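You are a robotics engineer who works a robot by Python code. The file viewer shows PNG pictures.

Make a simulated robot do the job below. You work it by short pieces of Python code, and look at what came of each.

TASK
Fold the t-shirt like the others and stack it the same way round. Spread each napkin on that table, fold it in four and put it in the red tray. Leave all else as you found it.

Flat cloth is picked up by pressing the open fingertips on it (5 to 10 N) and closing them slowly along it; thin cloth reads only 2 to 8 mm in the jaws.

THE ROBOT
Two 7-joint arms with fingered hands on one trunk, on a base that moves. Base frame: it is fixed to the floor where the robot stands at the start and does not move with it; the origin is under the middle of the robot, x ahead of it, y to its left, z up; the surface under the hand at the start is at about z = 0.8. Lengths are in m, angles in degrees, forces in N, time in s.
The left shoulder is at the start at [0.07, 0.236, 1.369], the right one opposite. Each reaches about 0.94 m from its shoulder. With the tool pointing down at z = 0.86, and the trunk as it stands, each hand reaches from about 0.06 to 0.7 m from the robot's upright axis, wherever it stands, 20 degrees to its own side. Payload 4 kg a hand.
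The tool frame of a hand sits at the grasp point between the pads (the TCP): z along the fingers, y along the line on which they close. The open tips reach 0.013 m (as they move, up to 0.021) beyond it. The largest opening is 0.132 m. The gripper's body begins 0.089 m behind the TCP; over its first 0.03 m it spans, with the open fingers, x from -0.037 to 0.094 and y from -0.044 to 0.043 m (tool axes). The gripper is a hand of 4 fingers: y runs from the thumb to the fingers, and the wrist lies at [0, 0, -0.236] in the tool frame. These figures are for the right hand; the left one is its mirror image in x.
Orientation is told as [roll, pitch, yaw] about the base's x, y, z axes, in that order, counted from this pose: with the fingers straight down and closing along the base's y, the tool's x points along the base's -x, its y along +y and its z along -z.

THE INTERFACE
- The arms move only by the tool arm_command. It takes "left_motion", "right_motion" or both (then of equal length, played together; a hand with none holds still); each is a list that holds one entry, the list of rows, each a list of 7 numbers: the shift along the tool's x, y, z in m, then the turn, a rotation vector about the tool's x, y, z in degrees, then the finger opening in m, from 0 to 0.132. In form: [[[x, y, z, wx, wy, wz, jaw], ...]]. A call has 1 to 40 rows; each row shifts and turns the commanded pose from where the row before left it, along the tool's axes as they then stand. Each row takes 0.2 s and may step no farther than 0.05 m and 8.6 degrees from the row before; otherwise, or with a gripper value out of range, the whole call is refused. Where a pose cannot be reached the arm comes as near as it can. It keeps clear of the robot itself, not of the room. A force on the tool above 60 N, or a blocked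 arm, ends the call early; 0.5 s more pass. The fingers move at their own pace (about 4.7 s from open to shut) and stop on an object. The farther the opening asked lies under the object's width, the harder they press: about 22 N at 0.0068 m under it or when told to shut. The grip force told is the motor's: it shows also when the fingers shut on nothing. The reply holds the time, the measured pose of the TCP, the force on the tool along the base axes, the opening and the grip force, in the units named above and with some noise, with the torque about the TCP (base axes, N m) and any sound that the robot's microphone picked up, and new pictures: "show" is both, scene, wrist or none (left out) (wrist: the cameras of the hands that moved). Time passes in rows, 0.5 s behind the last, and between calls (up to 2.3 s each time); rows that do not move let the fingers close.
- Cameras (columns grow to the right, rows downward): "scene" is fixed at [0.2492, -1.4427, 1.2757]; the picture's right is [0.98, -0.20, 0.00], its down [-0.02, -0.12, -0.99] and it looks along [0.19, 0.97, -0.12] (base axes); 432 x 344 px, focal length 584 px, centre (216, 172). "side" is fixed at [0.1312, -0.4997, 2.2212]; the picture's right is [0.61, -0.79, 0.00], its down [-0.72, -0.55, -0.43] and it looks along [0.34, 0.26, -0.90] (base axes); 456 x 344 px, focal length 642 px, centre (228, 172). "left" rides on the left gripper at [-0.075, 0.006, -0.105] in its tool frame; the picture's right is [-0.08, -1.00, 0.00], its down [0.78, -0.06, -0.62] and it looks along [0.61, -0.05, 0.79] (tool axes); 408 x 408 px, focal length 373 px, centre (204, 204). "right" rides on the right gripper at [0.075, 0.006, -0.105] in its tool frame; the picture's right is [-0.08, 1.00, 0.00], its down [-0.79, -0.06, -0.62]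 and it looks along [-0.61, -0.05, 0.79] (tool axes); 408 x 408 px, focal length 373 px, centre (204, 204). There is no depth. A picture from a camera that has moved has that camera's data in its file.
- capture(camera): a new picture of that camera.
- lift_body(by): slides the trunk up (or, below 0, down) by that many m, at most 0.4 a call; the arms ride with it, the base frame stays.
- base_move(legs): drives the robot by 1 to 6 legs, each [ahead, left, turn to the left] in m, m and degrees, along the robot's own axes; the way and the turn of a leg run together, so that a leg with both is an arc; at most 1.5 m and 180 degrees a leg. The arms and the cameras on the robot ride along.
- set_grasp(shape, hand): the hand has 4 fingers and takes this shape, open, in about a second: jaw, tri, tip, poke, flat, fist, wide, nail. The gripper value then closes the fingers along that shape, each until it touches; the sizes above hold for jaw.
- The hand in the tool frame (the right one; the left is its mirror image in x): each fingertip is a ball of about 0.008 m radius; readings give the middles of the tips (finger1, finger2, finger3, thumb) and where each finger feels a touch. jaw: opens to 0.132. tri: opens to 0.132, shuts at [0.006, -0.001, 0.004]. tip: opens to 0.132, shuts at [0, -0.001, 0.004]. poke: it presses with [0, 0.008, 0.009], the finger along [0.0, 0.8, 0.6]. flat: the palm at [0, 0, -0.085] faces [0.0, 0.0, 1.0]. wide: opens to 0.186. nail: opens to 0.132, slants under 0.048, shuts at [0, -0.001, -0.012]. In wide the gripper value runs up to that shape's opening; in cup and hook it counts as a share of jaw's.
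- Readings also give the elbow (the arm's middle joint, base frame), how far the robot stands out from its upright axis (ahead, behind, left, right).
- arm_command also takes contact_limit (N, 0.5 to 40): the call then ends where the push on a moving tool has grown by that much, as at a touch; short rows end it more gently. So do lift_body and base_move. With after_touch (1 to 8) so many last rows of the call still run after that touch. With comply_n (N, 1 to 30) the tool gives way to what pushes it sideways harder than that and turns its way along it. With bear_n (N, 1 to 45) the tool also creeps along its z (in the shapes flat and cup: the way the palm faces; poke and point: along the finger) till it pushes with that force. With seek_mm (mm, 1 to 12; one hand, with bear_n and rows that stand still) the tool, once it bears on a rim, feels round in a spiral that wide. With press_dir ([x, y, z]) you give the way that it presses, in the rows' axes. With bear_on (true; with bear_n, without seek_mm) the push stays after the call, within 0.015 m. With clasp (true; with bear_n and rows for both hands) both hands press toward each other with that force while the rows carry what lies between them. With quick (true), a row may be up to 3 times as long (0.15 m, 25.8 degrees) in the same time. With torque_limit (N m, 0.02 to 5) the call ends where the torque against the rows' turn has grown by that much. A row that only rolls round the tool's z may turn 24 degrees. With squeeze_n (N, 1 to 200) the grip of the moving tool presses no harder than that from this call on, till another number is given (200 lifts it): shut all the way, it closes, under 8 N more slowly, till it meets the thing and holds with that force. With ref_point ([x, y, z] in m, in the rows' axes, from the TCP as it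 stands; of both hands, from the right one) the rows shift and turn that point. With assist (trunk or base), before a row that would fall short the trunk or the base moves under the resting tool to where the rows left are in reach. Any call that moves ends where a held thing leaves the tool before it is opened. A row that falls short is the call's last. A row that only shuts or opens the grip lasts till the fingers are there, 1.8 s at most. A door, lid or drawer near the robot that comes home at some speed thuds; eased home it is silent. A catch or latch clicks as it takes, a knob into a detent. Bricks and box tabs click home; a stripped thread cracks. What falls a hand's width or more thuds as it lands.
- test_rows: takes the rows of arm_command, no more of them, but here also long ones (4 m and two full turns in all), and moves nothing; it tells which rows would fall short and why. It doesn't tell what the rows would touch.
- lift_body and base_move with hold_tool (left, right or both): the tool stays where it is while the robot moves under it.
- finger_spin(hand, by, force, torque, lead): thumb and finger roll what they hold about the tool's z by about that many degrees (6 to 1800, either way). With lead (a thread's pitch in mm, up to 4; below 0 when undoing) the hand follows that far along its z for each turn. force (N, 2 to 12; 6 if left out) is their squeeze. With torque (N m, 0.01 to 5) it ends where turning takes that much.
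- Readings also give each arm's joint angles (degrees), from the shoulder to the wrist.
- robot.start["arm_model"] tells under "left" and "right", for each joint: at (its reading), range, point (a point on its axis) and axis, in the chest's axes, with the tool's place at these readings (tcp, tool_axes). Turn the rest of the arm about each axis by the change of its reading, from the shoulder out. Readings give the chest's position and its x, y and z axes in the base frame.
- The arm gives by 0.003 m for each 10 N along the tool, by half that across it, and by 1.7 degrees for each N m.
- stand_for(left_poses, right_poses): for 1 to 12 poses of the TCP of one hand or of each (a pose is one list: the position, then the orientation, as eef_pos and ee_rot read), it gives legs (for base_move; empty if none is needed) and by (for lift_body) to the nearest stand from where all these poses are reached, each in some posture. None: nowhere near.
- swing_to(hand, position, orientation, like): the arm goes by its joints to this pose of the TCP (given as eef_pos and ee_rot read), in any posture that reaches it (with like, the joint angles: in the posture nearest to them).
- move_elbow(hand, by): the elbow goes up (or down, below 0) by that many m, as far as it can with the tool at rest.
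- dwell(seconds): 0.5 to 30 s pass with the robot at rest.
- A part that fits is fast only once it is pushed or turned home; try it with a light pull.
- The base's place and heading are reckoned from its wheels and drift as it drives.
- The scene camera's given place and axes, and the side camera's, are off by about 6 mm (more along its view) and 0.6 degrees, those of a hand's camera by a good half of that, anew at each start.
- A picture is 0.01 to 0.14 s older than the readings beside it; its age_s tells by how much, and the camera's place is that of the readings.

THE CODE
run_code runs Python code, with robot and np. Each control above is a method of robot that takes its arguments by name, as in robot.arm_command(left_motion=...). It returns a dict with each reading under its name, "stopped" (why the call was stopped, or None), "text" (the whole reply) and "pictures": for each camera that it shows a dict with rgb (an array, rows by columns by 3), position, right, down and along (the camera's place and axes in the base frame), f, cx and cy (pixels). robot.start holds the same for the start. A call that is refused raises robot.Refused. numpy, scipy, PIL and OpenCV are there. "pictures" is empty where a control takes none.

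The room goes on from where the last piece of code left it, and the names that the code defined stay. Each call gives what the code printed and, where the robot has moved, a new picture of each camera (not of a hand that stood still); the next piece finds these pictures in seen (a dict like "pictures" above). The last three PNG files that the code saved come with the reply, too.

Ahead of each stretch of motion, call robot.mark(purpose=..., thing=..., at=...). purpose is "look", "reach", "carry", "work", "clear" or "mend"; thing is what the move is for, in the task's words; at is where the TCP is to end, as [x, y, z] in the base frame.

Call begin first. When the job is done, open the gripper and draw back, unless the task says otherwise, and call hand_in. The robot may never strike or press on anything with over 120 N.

Request:
begin()

```text
The code runs in /workdir/runs/start0.
clock: 0.0
left_eef_pos: [0.4866, 0.0071, 1.2943]
left_ee_rot: [0.1, 0.0, 0.0]
left_force: [0.0, 0.0, 0.0]
left_ft_torque: [0.0, 0.0, 0.0]
left_grip_width: 0.1317
left_gripper_force: 0.0
left_shape: jaw
left_fingertips: [[-0.0237, 0.0741, 0.0042], [0.0002, 0.0746, 0.0049], [0.0228, 0.074, 0.0049], [0.0007, -0.0757, 0.0035]]
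left_joint angles: [143.8, 6.6, -120.3, 95.7, -61.8, 50.7, -92.5]
left_elbow: [0.2889, 0.248, 1.6409]
right_eef_pos: [0.4013, -0.5406, 1.3107]
right_ee_rot: [0.0, -0.3, 0.4]
right_force: [0.0, 0.0, 0.0]
right_ft_torque: [0.0, 0.0, 0.0]
right_grip_width: 0.132
right_gripper_force: 0.1
right_shape: jaw
right_fingertips: [[0.0231, 0.0743, 0.0051], [0.0003, 0.0746, 0.0047], [-0.0226, 0.0744, 0.0045], [-0.0003, -0.0756, 0.0042]]
right_joint angles: [-0.4, 137.4, -4.0, 97.6, -76.8, 46.1, 11.5]
right_elbow: [0.1029, -0.4719, 1.6228]
trunk travel left (down, up): [-0.849, 0.091]
robot x, y, heading: [0.0021, -0.0009, -0.2]
stands out: [0.59, 0.29, 0.31, 0.63]
chest position: [0.0037, -0.0023, 1.3691]
chest axes: [[1.0, 0.0, -0.0027], [0.0, 1.0, 0.0017], [0.0027, -0.0017, 1.0]]
at 0 s; pictures: scene, right, left, side
```

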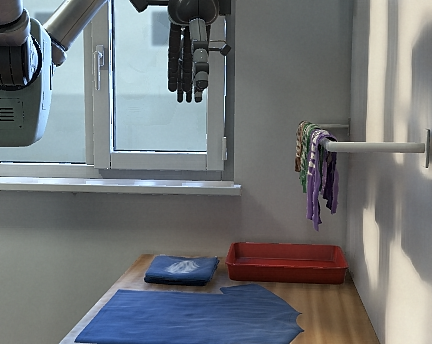

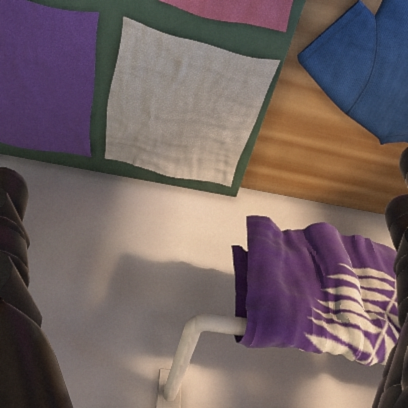

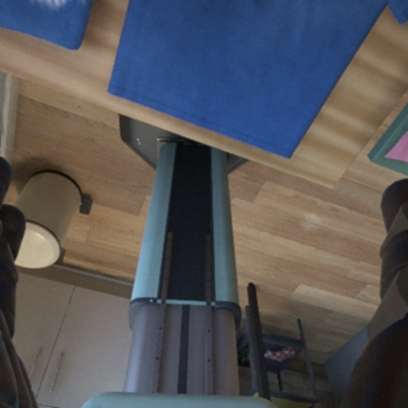

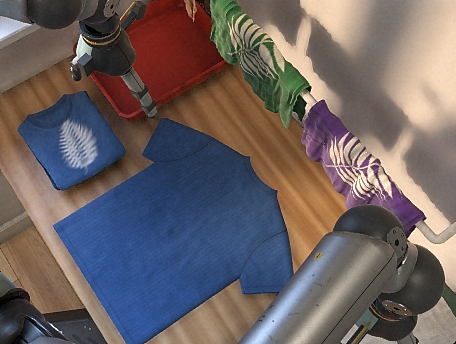

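```python
from PIL import Image
import json
print(robot.start.keys())
def save(p,name,s=3):
    im=Image.fromarray(p['rgb'].astype(np.uint8)); im=im.resize((im.width*s,im.height*s),Image.LANCZOS); im.save(name)
P0=robot.start['pictures']
for k,p in P0.items():
    print(k,{a:b for a,b in p.items() if a!='rgb'})
print(robot.start['arm_model'])
save(P0['side'],'side.png');save(P0['scene'],'scene.png');save(P0['right'],'right.png')
```

```text
dict_keys(['stopped', 'text', 'clock', 'left_eef_pos', 'left_ee_rot', 'left_force', 'left_ft_torque', 'left_grip_width', 'left_gripper_force', 'left_shape', 'left_fingertips', 'left_joint angles', 'left_elbow', 'right_eef_pos', 'right_ee_rot', 'right_force', 'right_ft_torque', 'right_grip_width', 'right_gripper_force', 'right_shape', 'right_fingertips', 'right_joint angles', 'right_elbow', 'trunk travel left (down, up)', 'robot x, y, heading', 'stands out', 'chest position', 'chest axes', 'pictures', 'arm_model'])
scene {'position': array([ 0.2492, -1.4427,  1.2757]), 'right': array([ 0.9806, -0.1961,  0.    ]), 'down': array([-0.0245, -0.1224, -0.9922]), 'along': array([ 0.1946,  0.9729, -0.1248]), 'f': 583.9, 'cx': 216.0, 'cy': 172.0, 'age_s': 0.108}
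right {'position': array([ 0.3261, -0.5357,  1.4144]), 'right': array([7.250e-02, 9.974e-01, 6.000e-04]), 'down': array([ 0.7829, -0.0573,  0.6195]), 'along': array([ 0.6179, -0.0444, -0.785 ]), 'f': 373.0, 'cx': 204.0, 'cy': 204.0, 'age_s': 0.03}
left {'position': array([0.5611, 0.0127, 1.3991]), 'right': array([ 7.670e-02, -9.971e-01, -7.000e-04]), 'down': array([-0.7843, -0.0608,  0.6173]), 'along': array([-0.6156, -0.0468, -0.7867]), 'f': 373.0, 'cx': 204.0, 'cy': 204.0, 'age_s': 0.046}
side {'position': array([ 0.1312, -0.4997,  2.2212]), 'right': array([ 0.6067, -0.7949,  0.    ]), 'down': array([-0.7178, -0.5478, -0.4299]), 'along': array([ 0.3417,  0.2608, -0.9029]), 'f': 641.9, 'cx': 228.0, 'cy': 172.0, 'age_s': 0.101}
{'left': {'at': [143.76, 6.57, -120.3, 95.74, -61.81, 50.7, -92.46], 'range': [[-66.0, 170.0], [-23.0, 147.0], [-147.0, 147.0], [2.0, 144.0], [-84.0, 84.0], [-115.0, 115.0], [-172.0, 172.0]], 'point': [[0.0663, 0.1646, 0.0002], [0.0663, 0.2379, 0.0001], [0.1272, 0.2499, 0.0837], [0.2841, 0.2512, 0.2721], [0.4173, 0.0096, 0.2138], [0.4783, 0.0121, 0.1644], [0.4786, 0.012, 0.1094]], 'axis': [[0.0, -1.0, 0.0017], [-0.8082, 0.001, 0.589], [-0.5851, -0.1158, -0.8027], [0.6638, 0.5002, -0.556], [-0.6287, -0.0294, -0.7771], [-0.0433, 0.9991, -0.0028], [-0.0053, 0.0025, 1.0]], 'slides': [False, False, False, False, False, False, False], 'tcp': [0.4795, 0.0115, -0.0719], 'tool_axes': [[-1.0, -0.0004, -0.0053], [-0.0004, 1.0, -0.0025], [0.0053, -0.0025, -1.0]]}, 'right': {'at': [-0.38, 137.39, -4.0, 97.63, -76.81, 46.09, 11.5], 'range': [[-66.0, 170.0], [-23.0, 147.0], [-147.0, 147.0], [2.0, 144.0], [-84.0, 84.0], [-115.0, 115.0], [-172.0, 172.0]], 'point': [[0.0663, -0.1599, 0.0007], [0.0663, -0.2332, 0.0009], [0.0666, -0.3036, 0.0777], [0.0986, -0.4695, 0.2553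], [0.3797, -0.4799, 0.2364], [0.3918, -0.5354, 0.1823], [0.3924, -0.5356, 0.1273]], 'axis': [[0.0, -1.0, 0.0017], [-1.0, 0.0, 0.0039], [0.0029, -0.6758, 0.7371], [0.0725, 0.7353, 0.6738], [0.1352, -0.6766, 0.7238], [0.9786, 0.2054, 0.0092], [0.01, -0.003, -0.9999]], 'slides': [False, False, False, False, False, False, False], 'tcp': [0.3942, -0.5361, -0.054], 'tool_axes': [[-0.9999, -0.0062, -0.01], [-0.0061, 1.0, -0.003], [0.01, -0.003, -0.9999]]}}
at 0 s; pictures: side.png, scene.png, right.png
```

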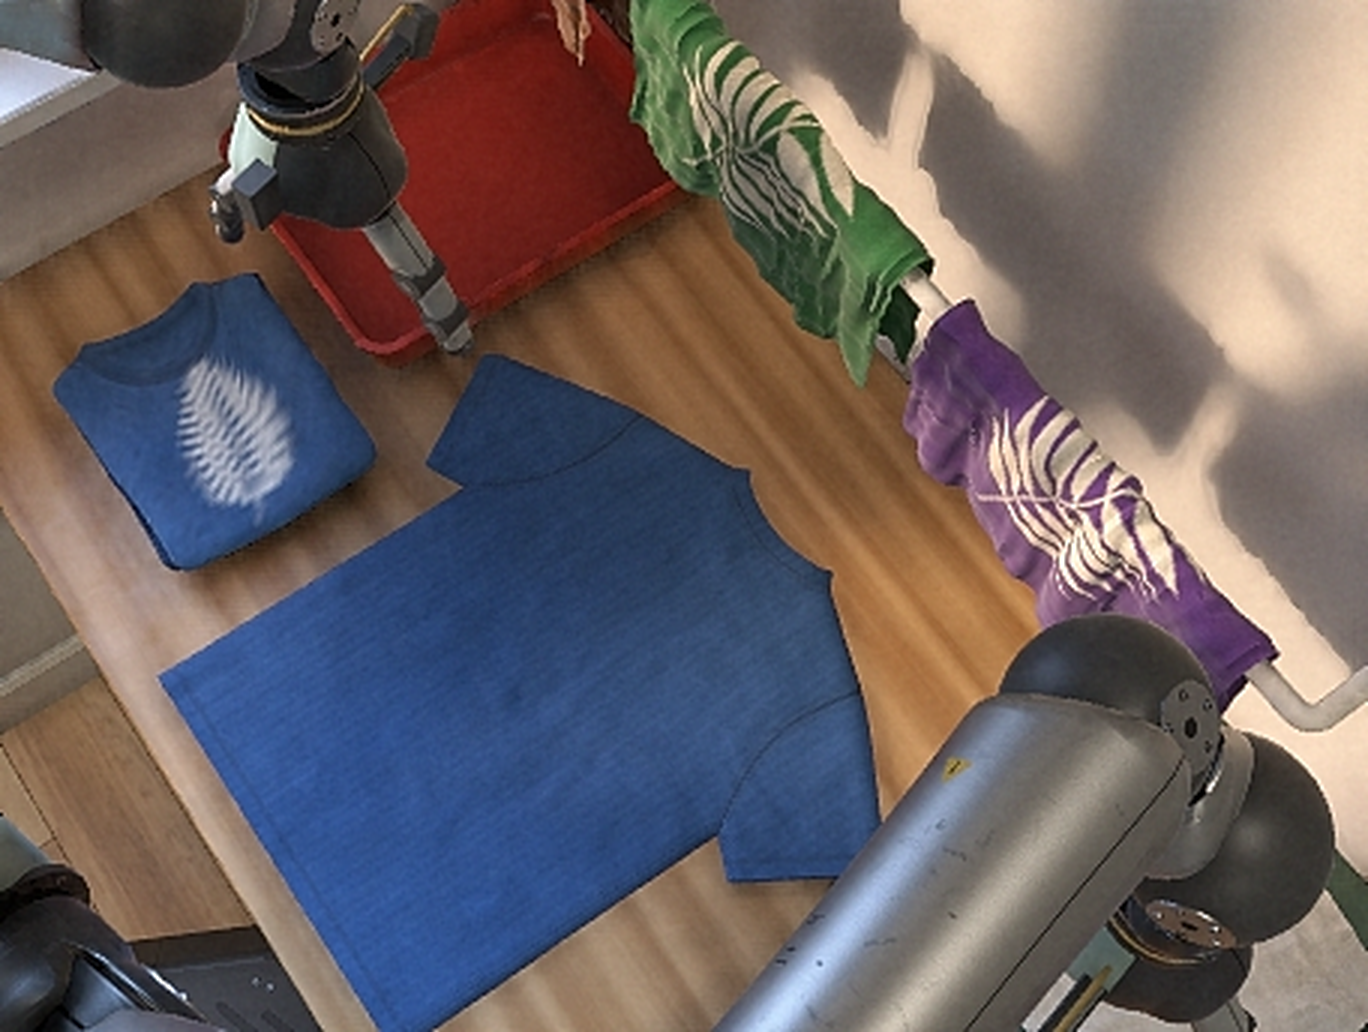

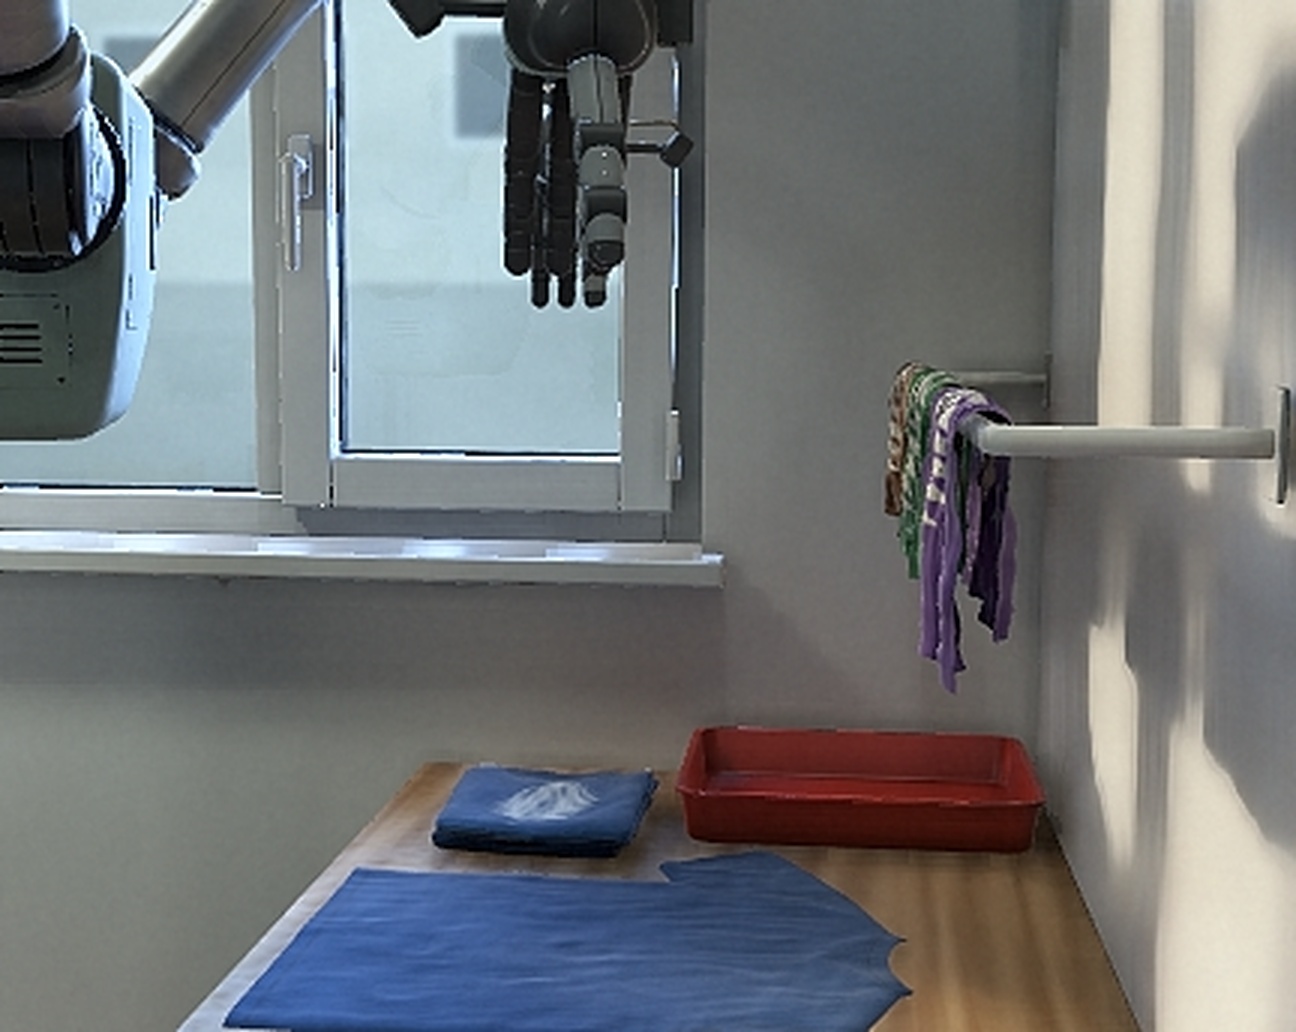

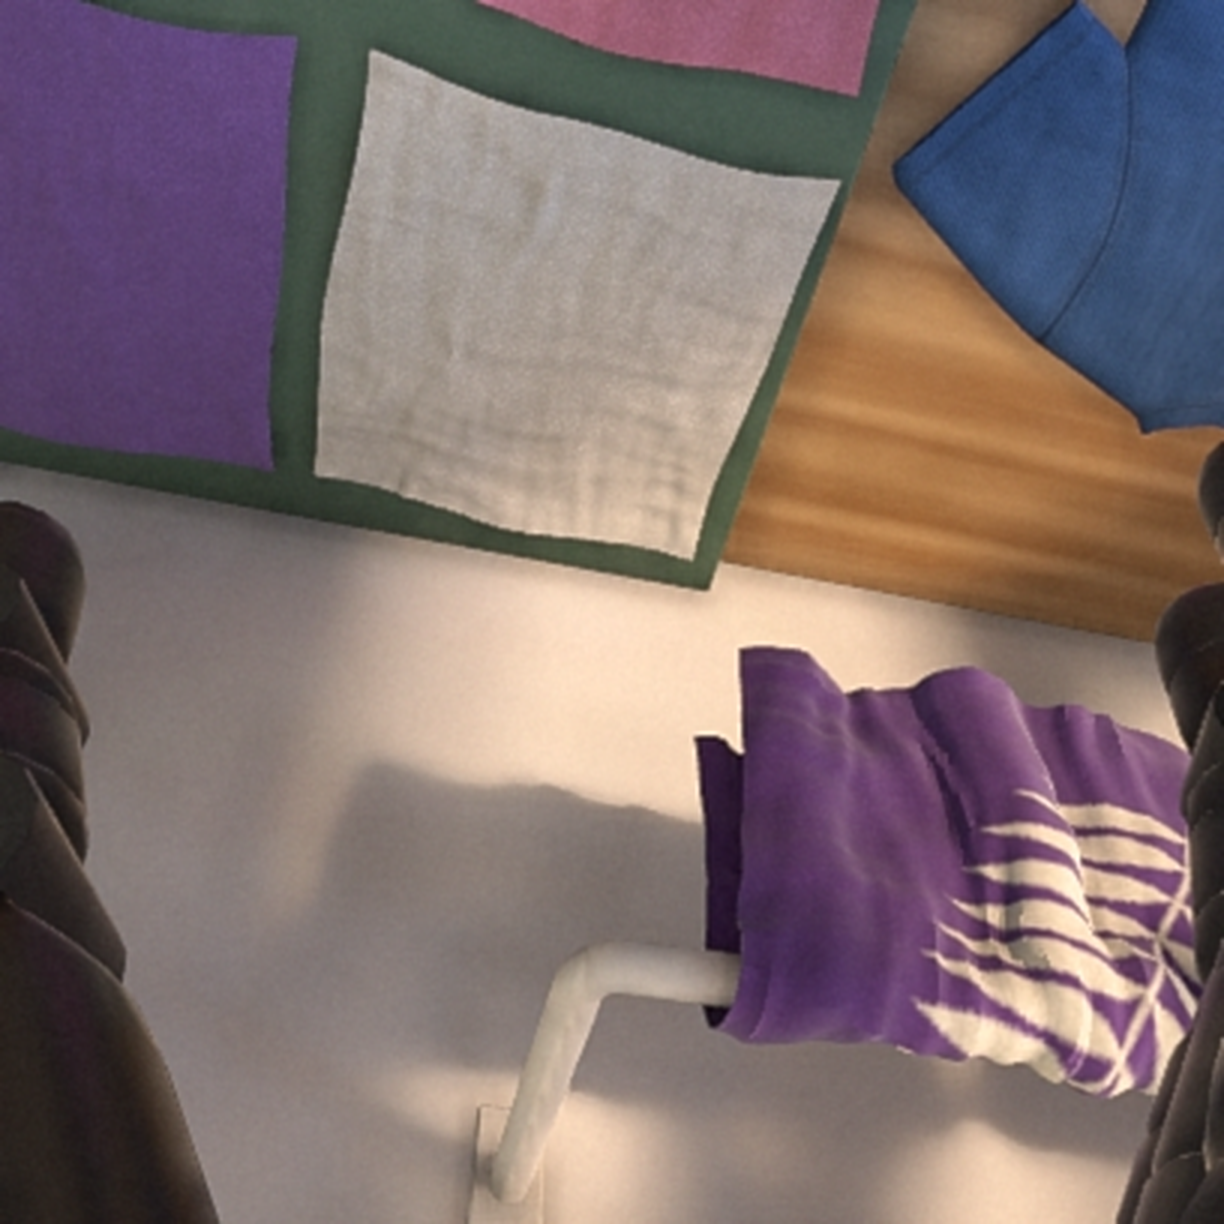

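```python
import cv2
def ray(p,u,v):
    d=np.array(p['along'])+np.array(p['right'])*(u-p['cx'])/p['f']+np.array(p['down'])*(v-p['cy'])/p['f']
    return np.array(p['position']),d/np.linalg.norm(d)
def bp(p,u,v,z=0.8):
    o,d=ray(p,u,v); return o+d*(z-o[2])/d[2]
def proj(p,X):
    X=np.asarray(X,float)-np.array(p['position'])
    a=X@np.array(p['along'])
    return np.stack([p['cx']+p['f']*(X@np.array(p['right']))/a, p['cy']+p['f']*(X@np.array(p['down']))/a],-1)
def tri(obs):
    A=np.zeros((3,3));b=np.zeros(3)
    for p,u,v in obs:
        o,d=ray(p,u,v);M=np.eye(3)-np.outer(d,d);A+=M;b+=M@o
    X=np.linalg.solve(A,b)
    return X,[np.round(proj(p,X)-[u,v],1) for p,u,v in obs]
def ortho(p,z=0.8,xr=(0.1,1.1),yr=(-1.2,0.8),res=0.0015,grid=0.1,name=None):
    # up = +x, left = +y
    xs=np.arange(xr[1],xr[0],-res);ys=np.arange(yr[1],yr[0],-res)
    X,Y=np.meshgrid(xs,ys,indexing='ij')
    Pt=np.stack([X,Y,np.full_like(X,z)],-1)
    uv=proj(p,Pt).astype(np.float32)
    a=(Pt-np.array(p['position']))@np.array(p['along'])
    uv[a<0.01]=-100
    im=cv2.remap(np.ascontiguousarray(p['rgb'].astype(np.uint8)),uv[...,0]-0.5,uv[...,1]-0.5,cv2.INTER_CUBIC)
    if grid:
        ov=im.copy()
        for x in np.arange(np.ceil(xr[0]/grid)*grid,xr[1],grid):
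            r=int(round((xr[1]-x)/res));cv2.line(ov,(0,r),(im.shape[1],r),(255,255,0),1)
        for y in np.arange(np.ceil(yr[0]/grid)*grid,yr[1],grid):
            c=int(round((yr[1]-y)/res));cv2.line(ov,(c,0),(c,im.shape[0]),(255,255,0),1)
        im=cv2.addWeighted(im,0.75,ov,0.25,0)
        for x in np.arange(np.ceil(xr[0]/grid)*grid,xr[1],grid):
            r=int(round((xr[1]-x)/res));cv2.putText(im,'%.2f'%x,(2,r-2),0,0.45,(255,255,255),1)
        for y in np.arange(np.ceil(yr[0]/grid)*grid,yr[1],grid):
            c=int(round((yr[1]-y)/res));cv2.putText(im,'%.2f'%y,(c+2,12),0,0.45,(255,255,255),1)
    if name: Image.fromarray(im).save(name)
    return im
ortho(P0['side'],name='o_side.png');ortho(P0['right'],name='o_right.png');ortho(P0['left'],name='o_left.png')
s=P0['side'];c=P0['scene']
print('hem L',tri([(s,160/3,678/3),(c,355/3,868/3)]))
print('neck L',tri([(s,749/3,470/3),(c,906/3,940/3)]))
print('neck R',tri([(s,831/3,572/3),(c,911/3,993/3)]))
print('sleeve L',tri([(s,427/3,463/3),(c,660/3,865/3)]))
print('tray',tri([(s,375/3,350/3),(c,680/3,790/3)]))
```

```text
hem L (array([0.30287009, 0.17855711, 0.74154915]), [array([-3. ,  3.7]), array([ 4. , -0.8])])
neck L (array([ 0.75190497, -0.08800993,  0.73736342]), [array([-2.6,  2.5]), array([ 3.5, -1.2])])
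neck R (array([ 0.71597715, -0.20020858,  0.73875107]), [array([-2.6,  2.6]), array([ 3.8, -1.2])])
sleeve L (array([0.58650315, 0.13492959, 0.74078475]), [array([-2.7,  2.9]), array([ 3.5, -1. ])])
tray (array([0.62594577, 0.22115351, 0.78809109]), [array([-3.1,  3.3]), array([ 3.7, -1.1])])
at 0 s; pictures: o_side.png, o_right.png, o_left.png
```

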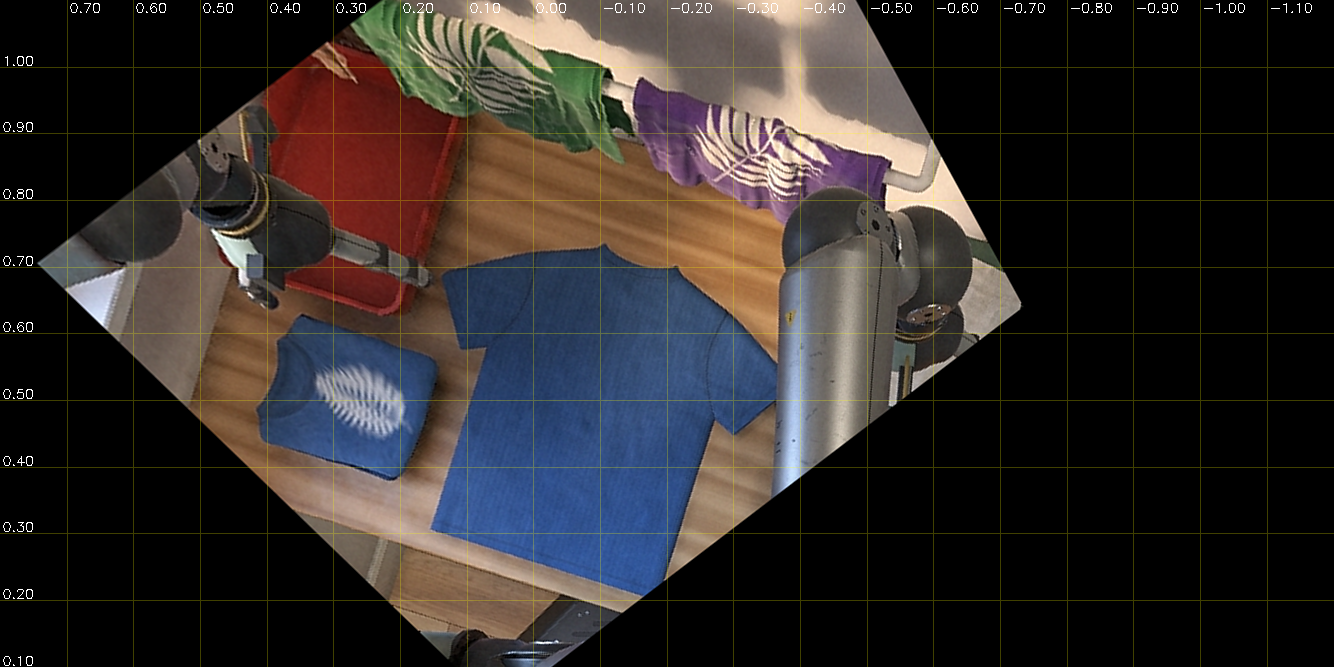

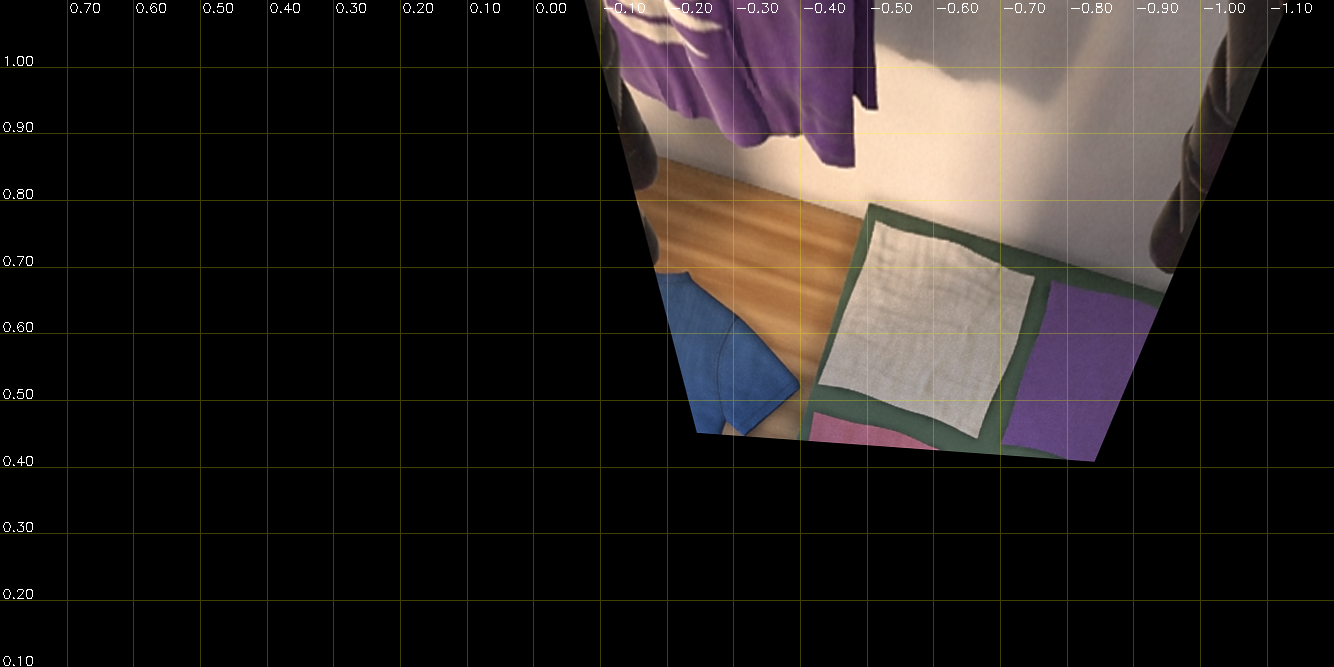

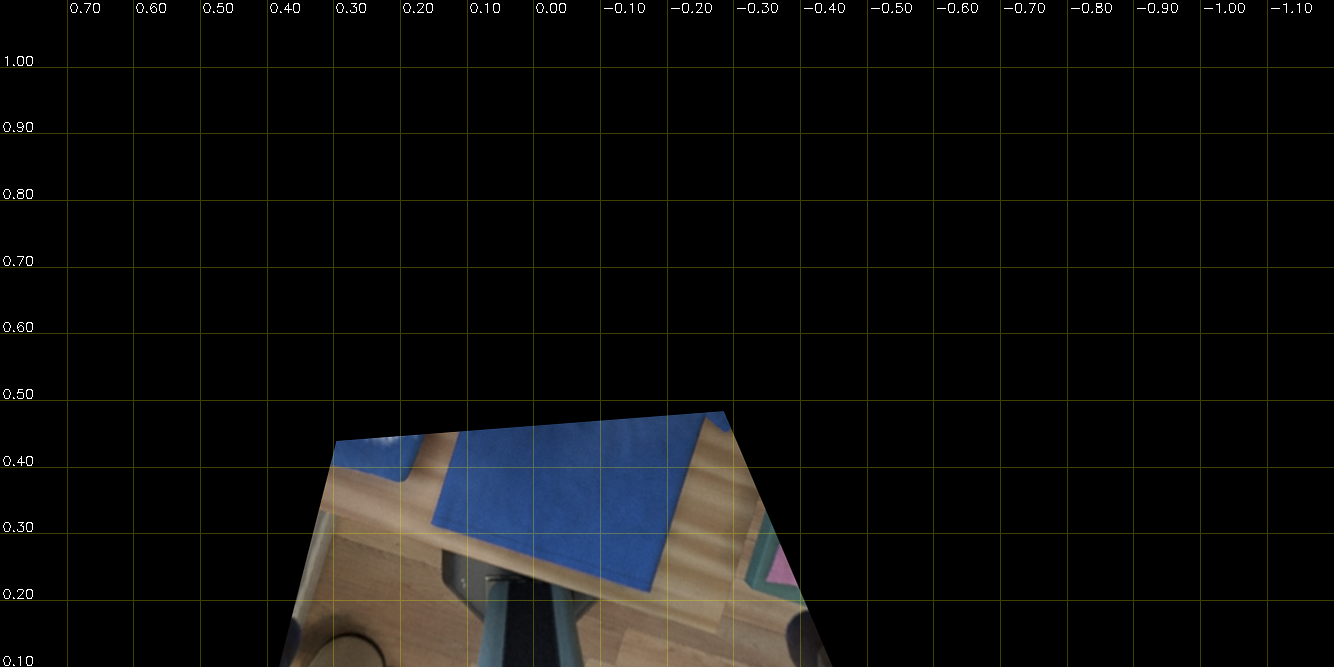

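```python
def cap(cam,n=1):
    acc=None
    for i in range(n):
        r=robot.capture(camera=cam); p=r['pictures'][cam]
        acc=p['rgb'].astype(float) if acc is None else acc+p['rgb']
    p=dict(p);p['rgb']=(acc/n).round().astype(np.uint8);return p
def crop(p,box,name,s=6,gamma=1.0):
    a=(255*(p['rgb']/255.)**gamma).astype(np.uint8)
    im=Image.fromarray(a).crop(box);im=im.resize((im.width*s,im.height*s),Image.BICUBIC);im.save(name)
A={k:cap(k,4) for k in ['left','right','side','scene']}
print(robot.capture(camera='side')['text'])
crop(A['left'],(0,0,408,408),'left.png',3,0.7)
crop(A['scene'],(270,100,432,260),'scene_c.png',7,0.8)
crop(A['side'],(0,60,160,220),'side_c.png',7,0.7)
```

```text
taken
at 0 s; pictures: left.png, scene_c.png, side_c.png
```

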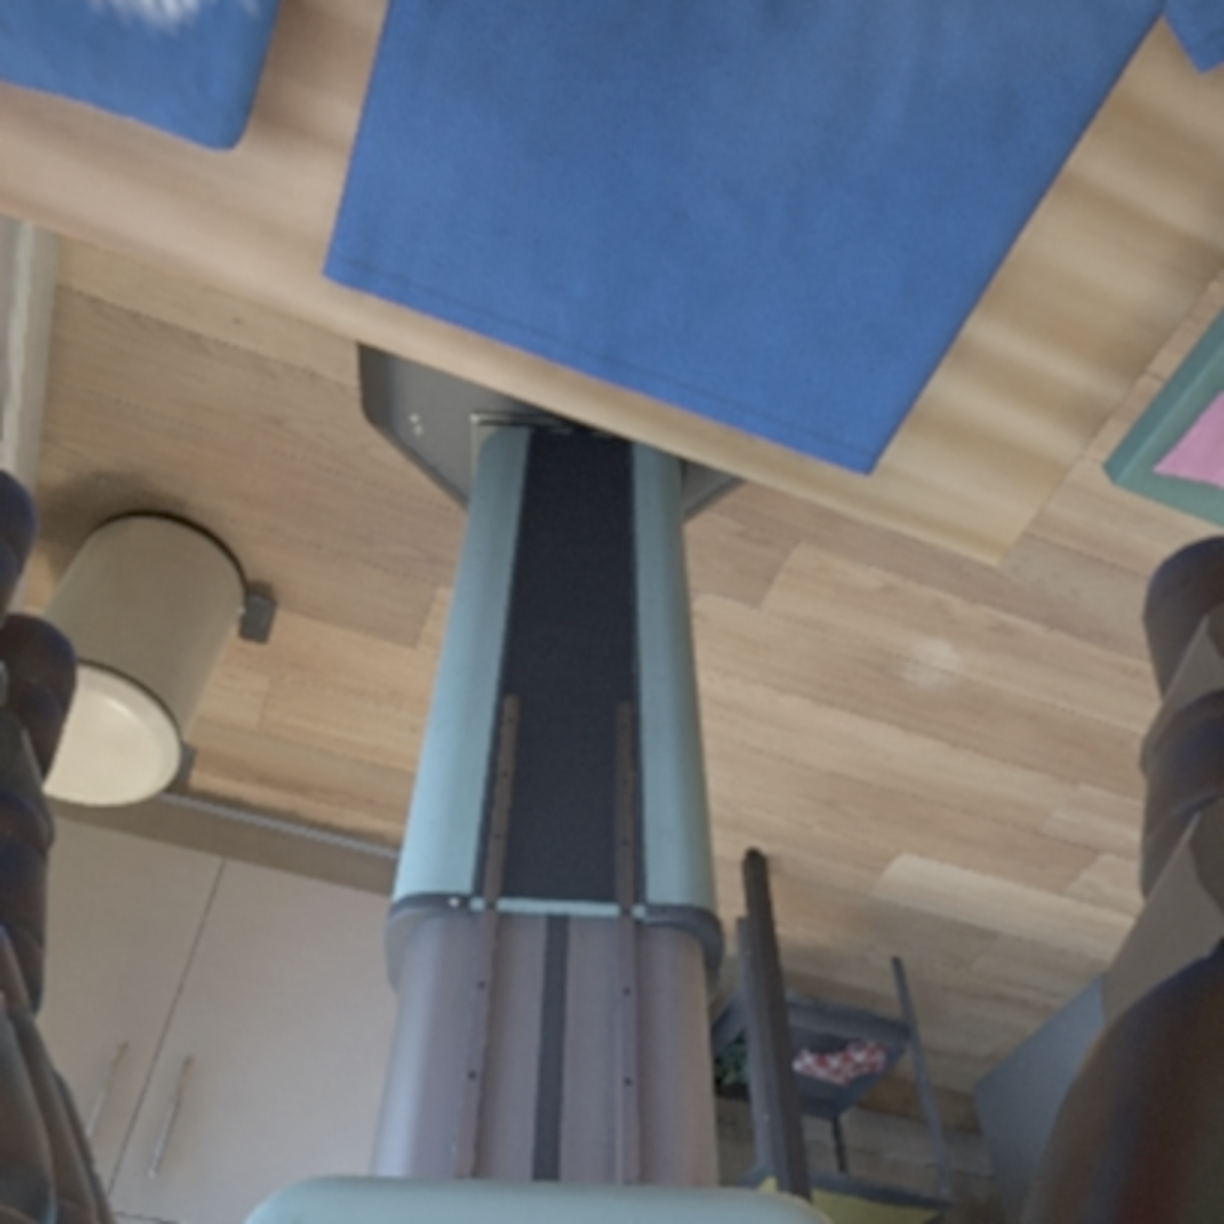

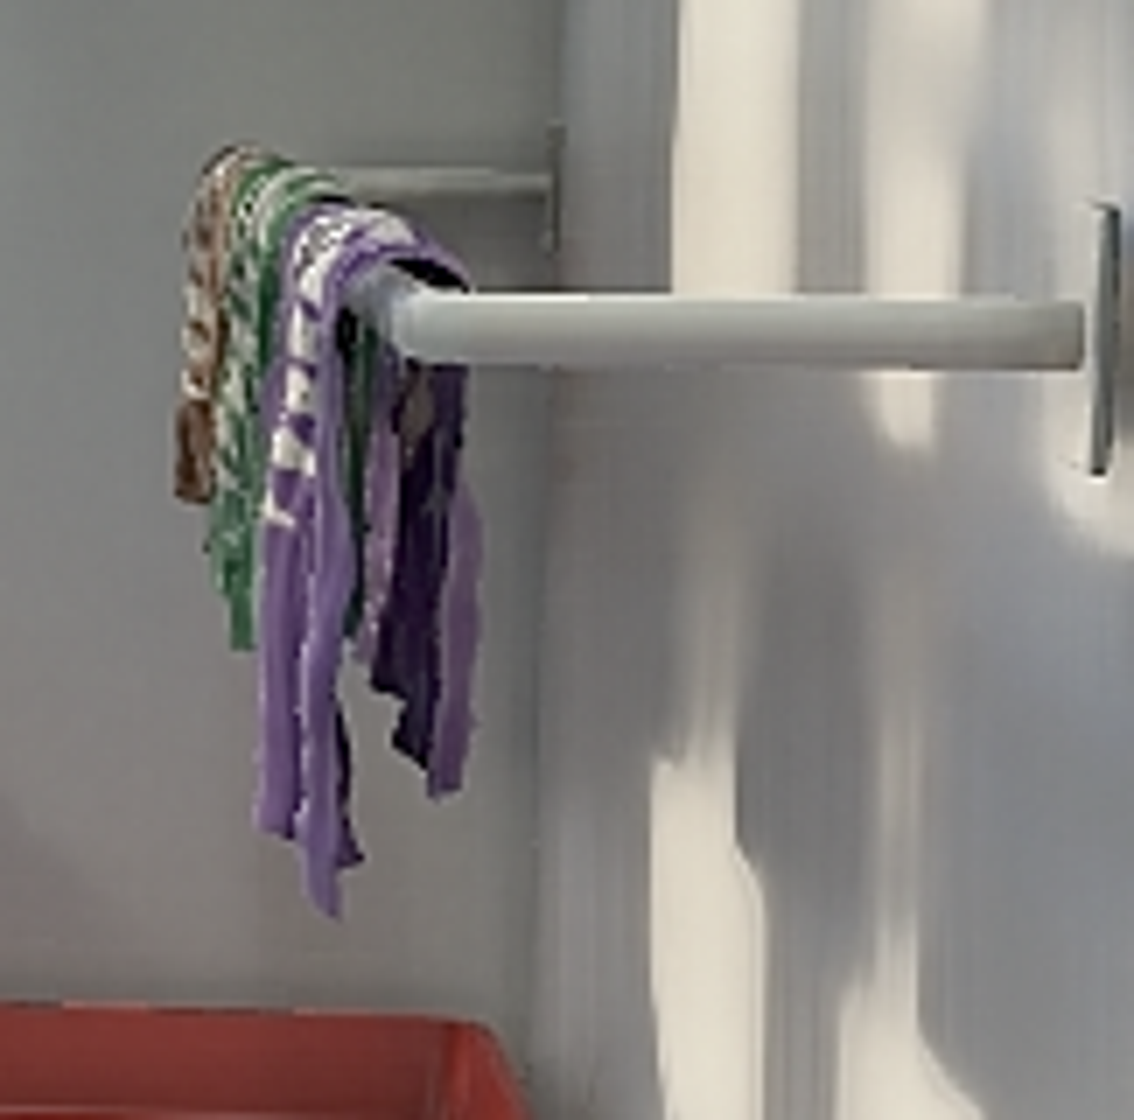

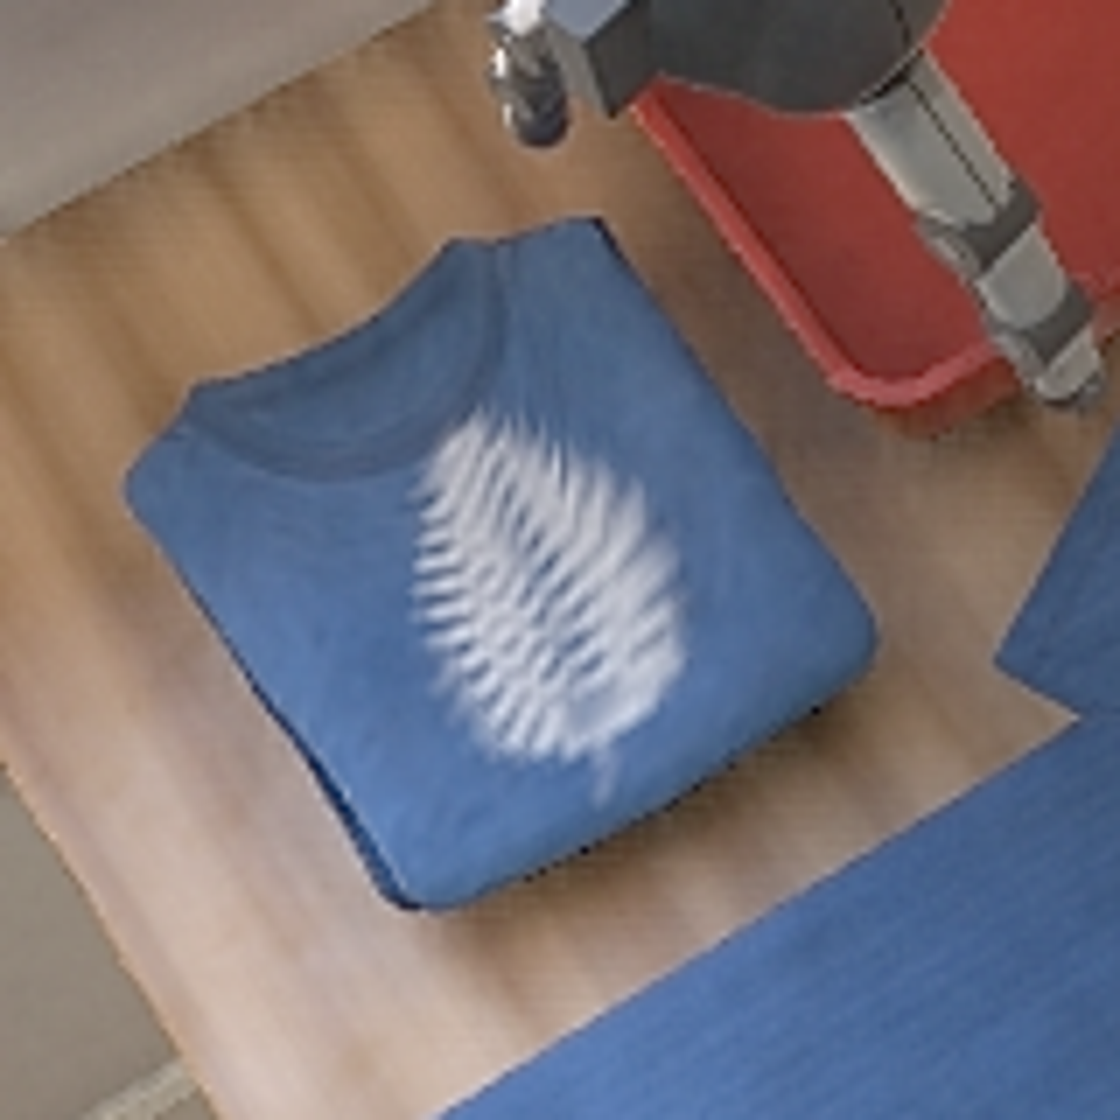

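```python
s,c,l,r=A['side'],A['scene'],A['left'],A['right']
np.set_printoptions(precision=4,suppress=True,linewidth=160)
print('hem L s+l',tri([(s,160/3,678/3),(l,324/3,274/3)]))
print('hem L c+l',tri([(c,355/3,868/3),(l,324/3,274/3)]))
print('hem R c+l',tri([(c,224/3,1025/3),(l,871/3,474/3)]))
print('armpit R s+l',tri([(s,719/3,836/3),(l,1164/3,15/3)]))
print('armpit R r+l',tri([(r,1126/3,47/3),(l,1164/3,15/3)]))
print('sleeve R s+r',tri([(s,728/3,881/3),(r,1079/3,1/3)]))
print('sleeve R l+r',tri([(l,1200/3,72/3),(r,1079/3,1/3)]))
print('neck R s+r',tri([(s,831/3,572/3),(r,1143/3,433/3)]))
print('neck R c+r',tri([(c,911/3,993/3),(r,1143/3,433/3)]))
print('rail corner',tri([(c,985/3,438/3),(r,595/3,965/3)]),tri([(s,1312/3,718/3),(r,595/3,965/3)]))
print('rail wall',tri([(c,1280/3,444/3),(r,510/3,1185/3)]))
print('purple front corner',tri([(c,953/3,692/3),(r,741/3,648/3)]))
print('purple back corner',tri([(c,1002/3,640/3),(r,696/3,737/3)]))
crop(A['right'],(200,190,408,398),'r_c.png',6,0.8)
crop(A['side'],(170,0,440,250),'side_c.png',5,0.8)
```

```text
hem L s+l (array([0.3093, 0.1578, 0.7858]), [array([0.5, 0.2]), array([-0.7,  0.4])])
hem L c+l (array([0.2919, 0.1666, 0.7436]), [array([0.2, 0.1]), array([-0.1,  0.4])])
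hem R c+l (array([ 0.1852, -0.1903,  0.7506]), [array([-0.2, -0.1]), array([ 0.1, -0.3])])
armpit R s+l (array([ 0.4745, -0.269 ,  0.7806]), [array([-0.8,  0.4]), array([ 1.2, -1.2])])
armpit R r+l (array([ 0.4738, -0.2743,  0.769 ]), [array([ 1.1, -2. ]), array([ 1.5, -1.9])])
sleeve R s+r (array([ 0.4622, -0.2896,  0.7298]), [array([-0.3,  0.6]), array([0. , 1.1])])
sleeve R l+r (array([ 0.4498, -0.3029,  0.7694]), [array([ 1.6, -1.9]), array([ 1.2, -2.3])])
neck R s+r (array([ 0.7245, -0.2031,  0.7445]), [array([ 0.4, -0.2]), array([ 0.4, -0.5])])
neck R c+r (array([ 0.715 , -0.2036,  0.7422]), [array([ 3.9, -2.1]), array([ 0.8, -5.2])])
rail corner (array([ 0.6148, -0.5608,  1.2071]), [array([ 3.2, -4.4]), array([ 1.1, -9.8])]) (array([ 0.6266, -0.561 ,  1.2093]), [array([0.8, 0.6]), array([ 1.8, -0. ])])
rail wall (array([ 0.76  , -0.6056,  1.2052]), [array([ 2.5, -4.5]), array([ 1.1, -7.6])])
purple front corner (array([ 0.6239, -0.5025,  1.0526]), [array([ 3.6, -2.8]), array([ 0.6, -6.3])])
purple back corner (array([ 0.6429, -0.5238,  1.0862]), [array([ 2.9, -2.6]), array([ 0.5, -5.4])])
at 0 s; pictures: r_c.png, side_c.png
```

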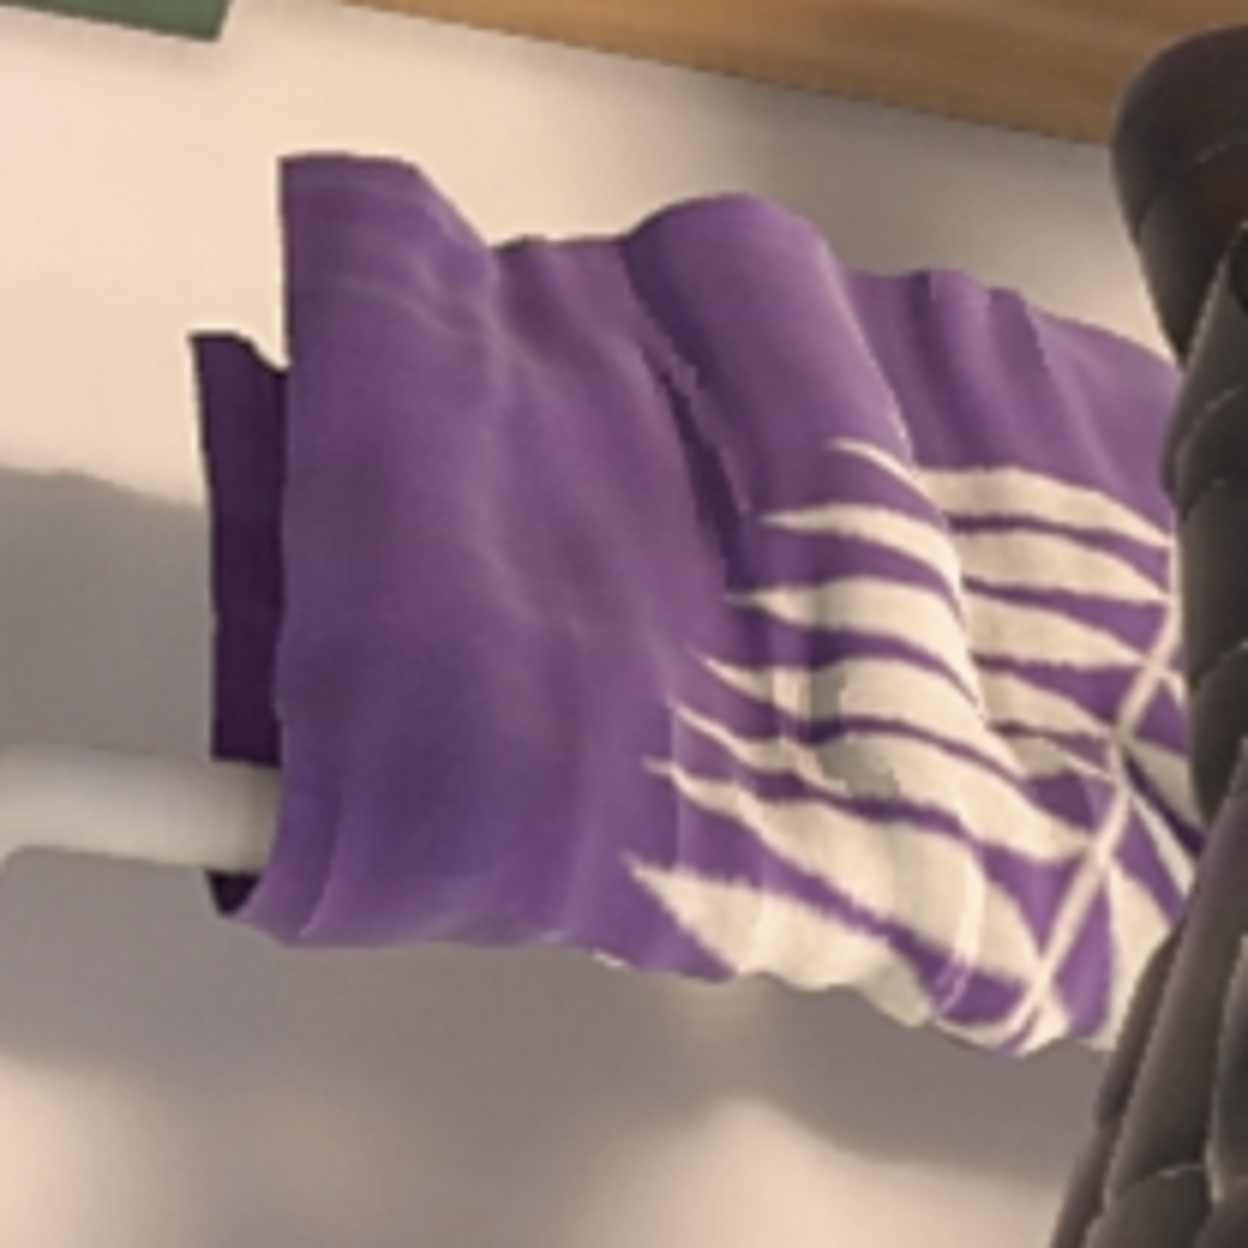

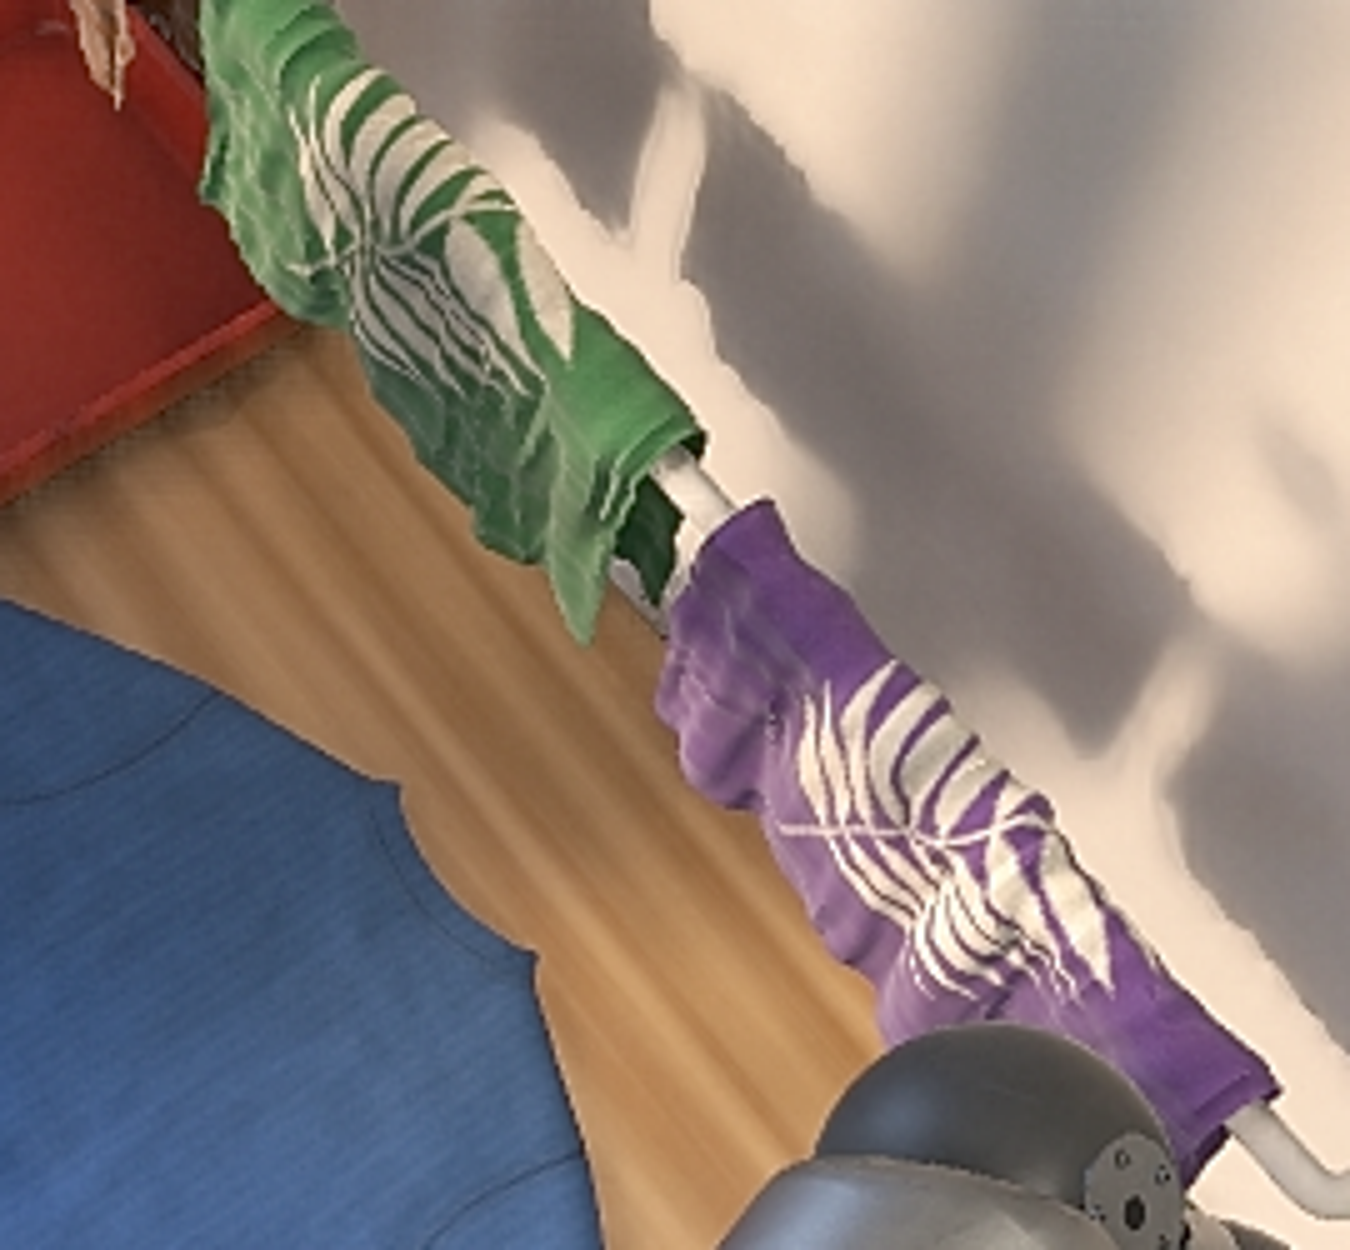

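```python
from scipy.spatial.transform import Rotation as Rot
from scipy.optimize import least_squares
def adj(p,d):
    q=dict(p);R=Rot.from_rotvec(d[3:6]).as_matrix()
    q['position']=np.array(p['position'])+d[:3]
    for k in('right','down','along'):q[k]=R@np.array(p[k])
    return q
obs={ # name:(onplane,{cam:(u,v) at 3x})
'hemL':(1,{'side':(160,678),'scene':(355,868),'left':(324,274)}),
'hemR':(1,{'scene':(224,1025),'left':(871,474)}),
'pitR':(1,{'side':(719,836),'right':(1126,47),'left':(1164,15)}),
'slvR':(1,{'side':(728,881),'right':(1079,1),'left':(1200,72)}),
'neckR':(1,{'side':(831,572),'right':(1143,433),'scene':(911,993)}),
'neckL':(1,{'side':(749,470),'scene':(906,940)}),
'slvL':(1,{'side':(427,463),'scene':(660,865)}),
'shR':(1,{'side':(859,692),'right':(1043,338)}),
'rail':(0,{'side':(1312,718),'right':(595,965),'scene':(985,438)}),
'pf':(0,{'scene':(953,692),'right':(741,648)}),
'pb':(0,{'scene':(1002,640),'right':(696,737)}),
}
cams=['side','scene','left','right'];names=list(obs)
def unpack(x):
    C={k:adj(A[k],x[6*i:6*i+6]) for i,k in enumerate(cams)};h=x[24];X=x[25:].reshape(-1,3);return C,h,X
def res(x):
    C,h,X=unpack(x);r=[]
    for i,k in enumerate(cams):
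        sp,sr=(0.006,0.0105) if i<2 else (0.004,0.007)
        r+=list(x[6*i:6*i+3]/sp)+list(x[6*i+3:6*i+6]/sr*1.5)
    for j,nm in enumerate(names):
        on,o=obs[nm]
        if on:r.append((X[j,2]-h)/0.001)
        for k,uv in o.items(): r+=list((proj(C[k],X[j])-np.array(uv)/3)/(0.7 if on else 1.5))
    return np.array(r)
X0=np.array([tri([(A[k],u/3,v/3) for k,(u,v) in obs[nm][1].items()])[0] for nm in names])
sol=least_squares(res,np.r_[np.zeros(24),0.75,X0.ravel()])
C,h,X=unpack(sol.x);print('h',h,'cost',sol.cost)
for i,k in enumerate(cams):print(k,sol.x[6*i:6*i+3],np.degrees(sol.x[6*i+3:6*i+6]))
for nm,x in zip(names,X):print(nm,x,{k:np.round(proj(C[k],x)-np.array(uv)/3,1) for k,uv in obs[nm][1].items()})
DC={k:sol.x[6*i:6*i+6].copy() for i,k in enumerate(cams)}
```

```text
h 0.7608086529406939 cost 7.062247183739991
side [-0.0046 -0.0017  0.0004] [-0.2108  0.0683 -0.0316]
scene [0.0037 0.0029 0.0038] [ 0.3504 -0.4795 -0.158 ]
left [ 0.0023  0.0007 -0.0024] [ 0.0751 -0.1588  0.0503]
right [-0.0019 -0.0013  0.0005] [-0.0434  0.1836 -0.0093]
hemL [0.3049 0.1628 0.7609] {'side': array([-0.4,  0.2]), 'scene': array([0.5, 0.1]), 'left': array([0.1, 0. ])}
hemR [ 0.1972 -0.1844  0.7611] {'scene': array([-0.1,  0.2]), 'left': array([-0.1, -0.1])}
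pitR [ 0.4747 -0.274   0.7608] {'side': array([-0.1, -0. ]), 'right': array([-0. ,  0.1]), 'left': array([0. , 0.1])}
slvR [ 0.4505 -0.3025  0.7609] {'side': array([0.5, 0.4]), 'right': array([ 0.3, -0.1]), 'left': array([-0.1, -0.2])}
neckR [ 0.7111 -0.214   0.7605] {'side': array([ 0.3, -0.1]), 'right': array([ 0. , -0.2]), 'scene': array([-0.1, -0.3])}
neckL [ 0.746  -0.1039  0.7605] {'side': array([ 0.4, -0.1]), 'scene': array([-0.3, -0.4])}
slvL [0.5842 0.1182 0.761 ] {'side': array([-0.1, -0.1]), 'scene': array([0. , 0.4])}
shR [ 0.6384 -0.2916  0.7609] {'side': array([-0.3, -0.3]), 'right': array([-0.3, -0.1])}
rail [ 0.6164 -0.5636  1.2139] {'side': array([-1.3,  0.7]), 'right': array([-0.2, -0.1]), 'scene': array([ 1.4, -0.8])}
pf [ 0.6229 -0.5057  1.0619] {'scene': array([-0.1,  0.1]), 'right': array([-0. ,  0.1])}
pb [ 0.6417 -0.5267  1.0945] {'scene': array([-0.8,  0.8]), 'right': array([-0.1,  0.8])}
at 0 s; pictures: none, as the robot has not moved
```

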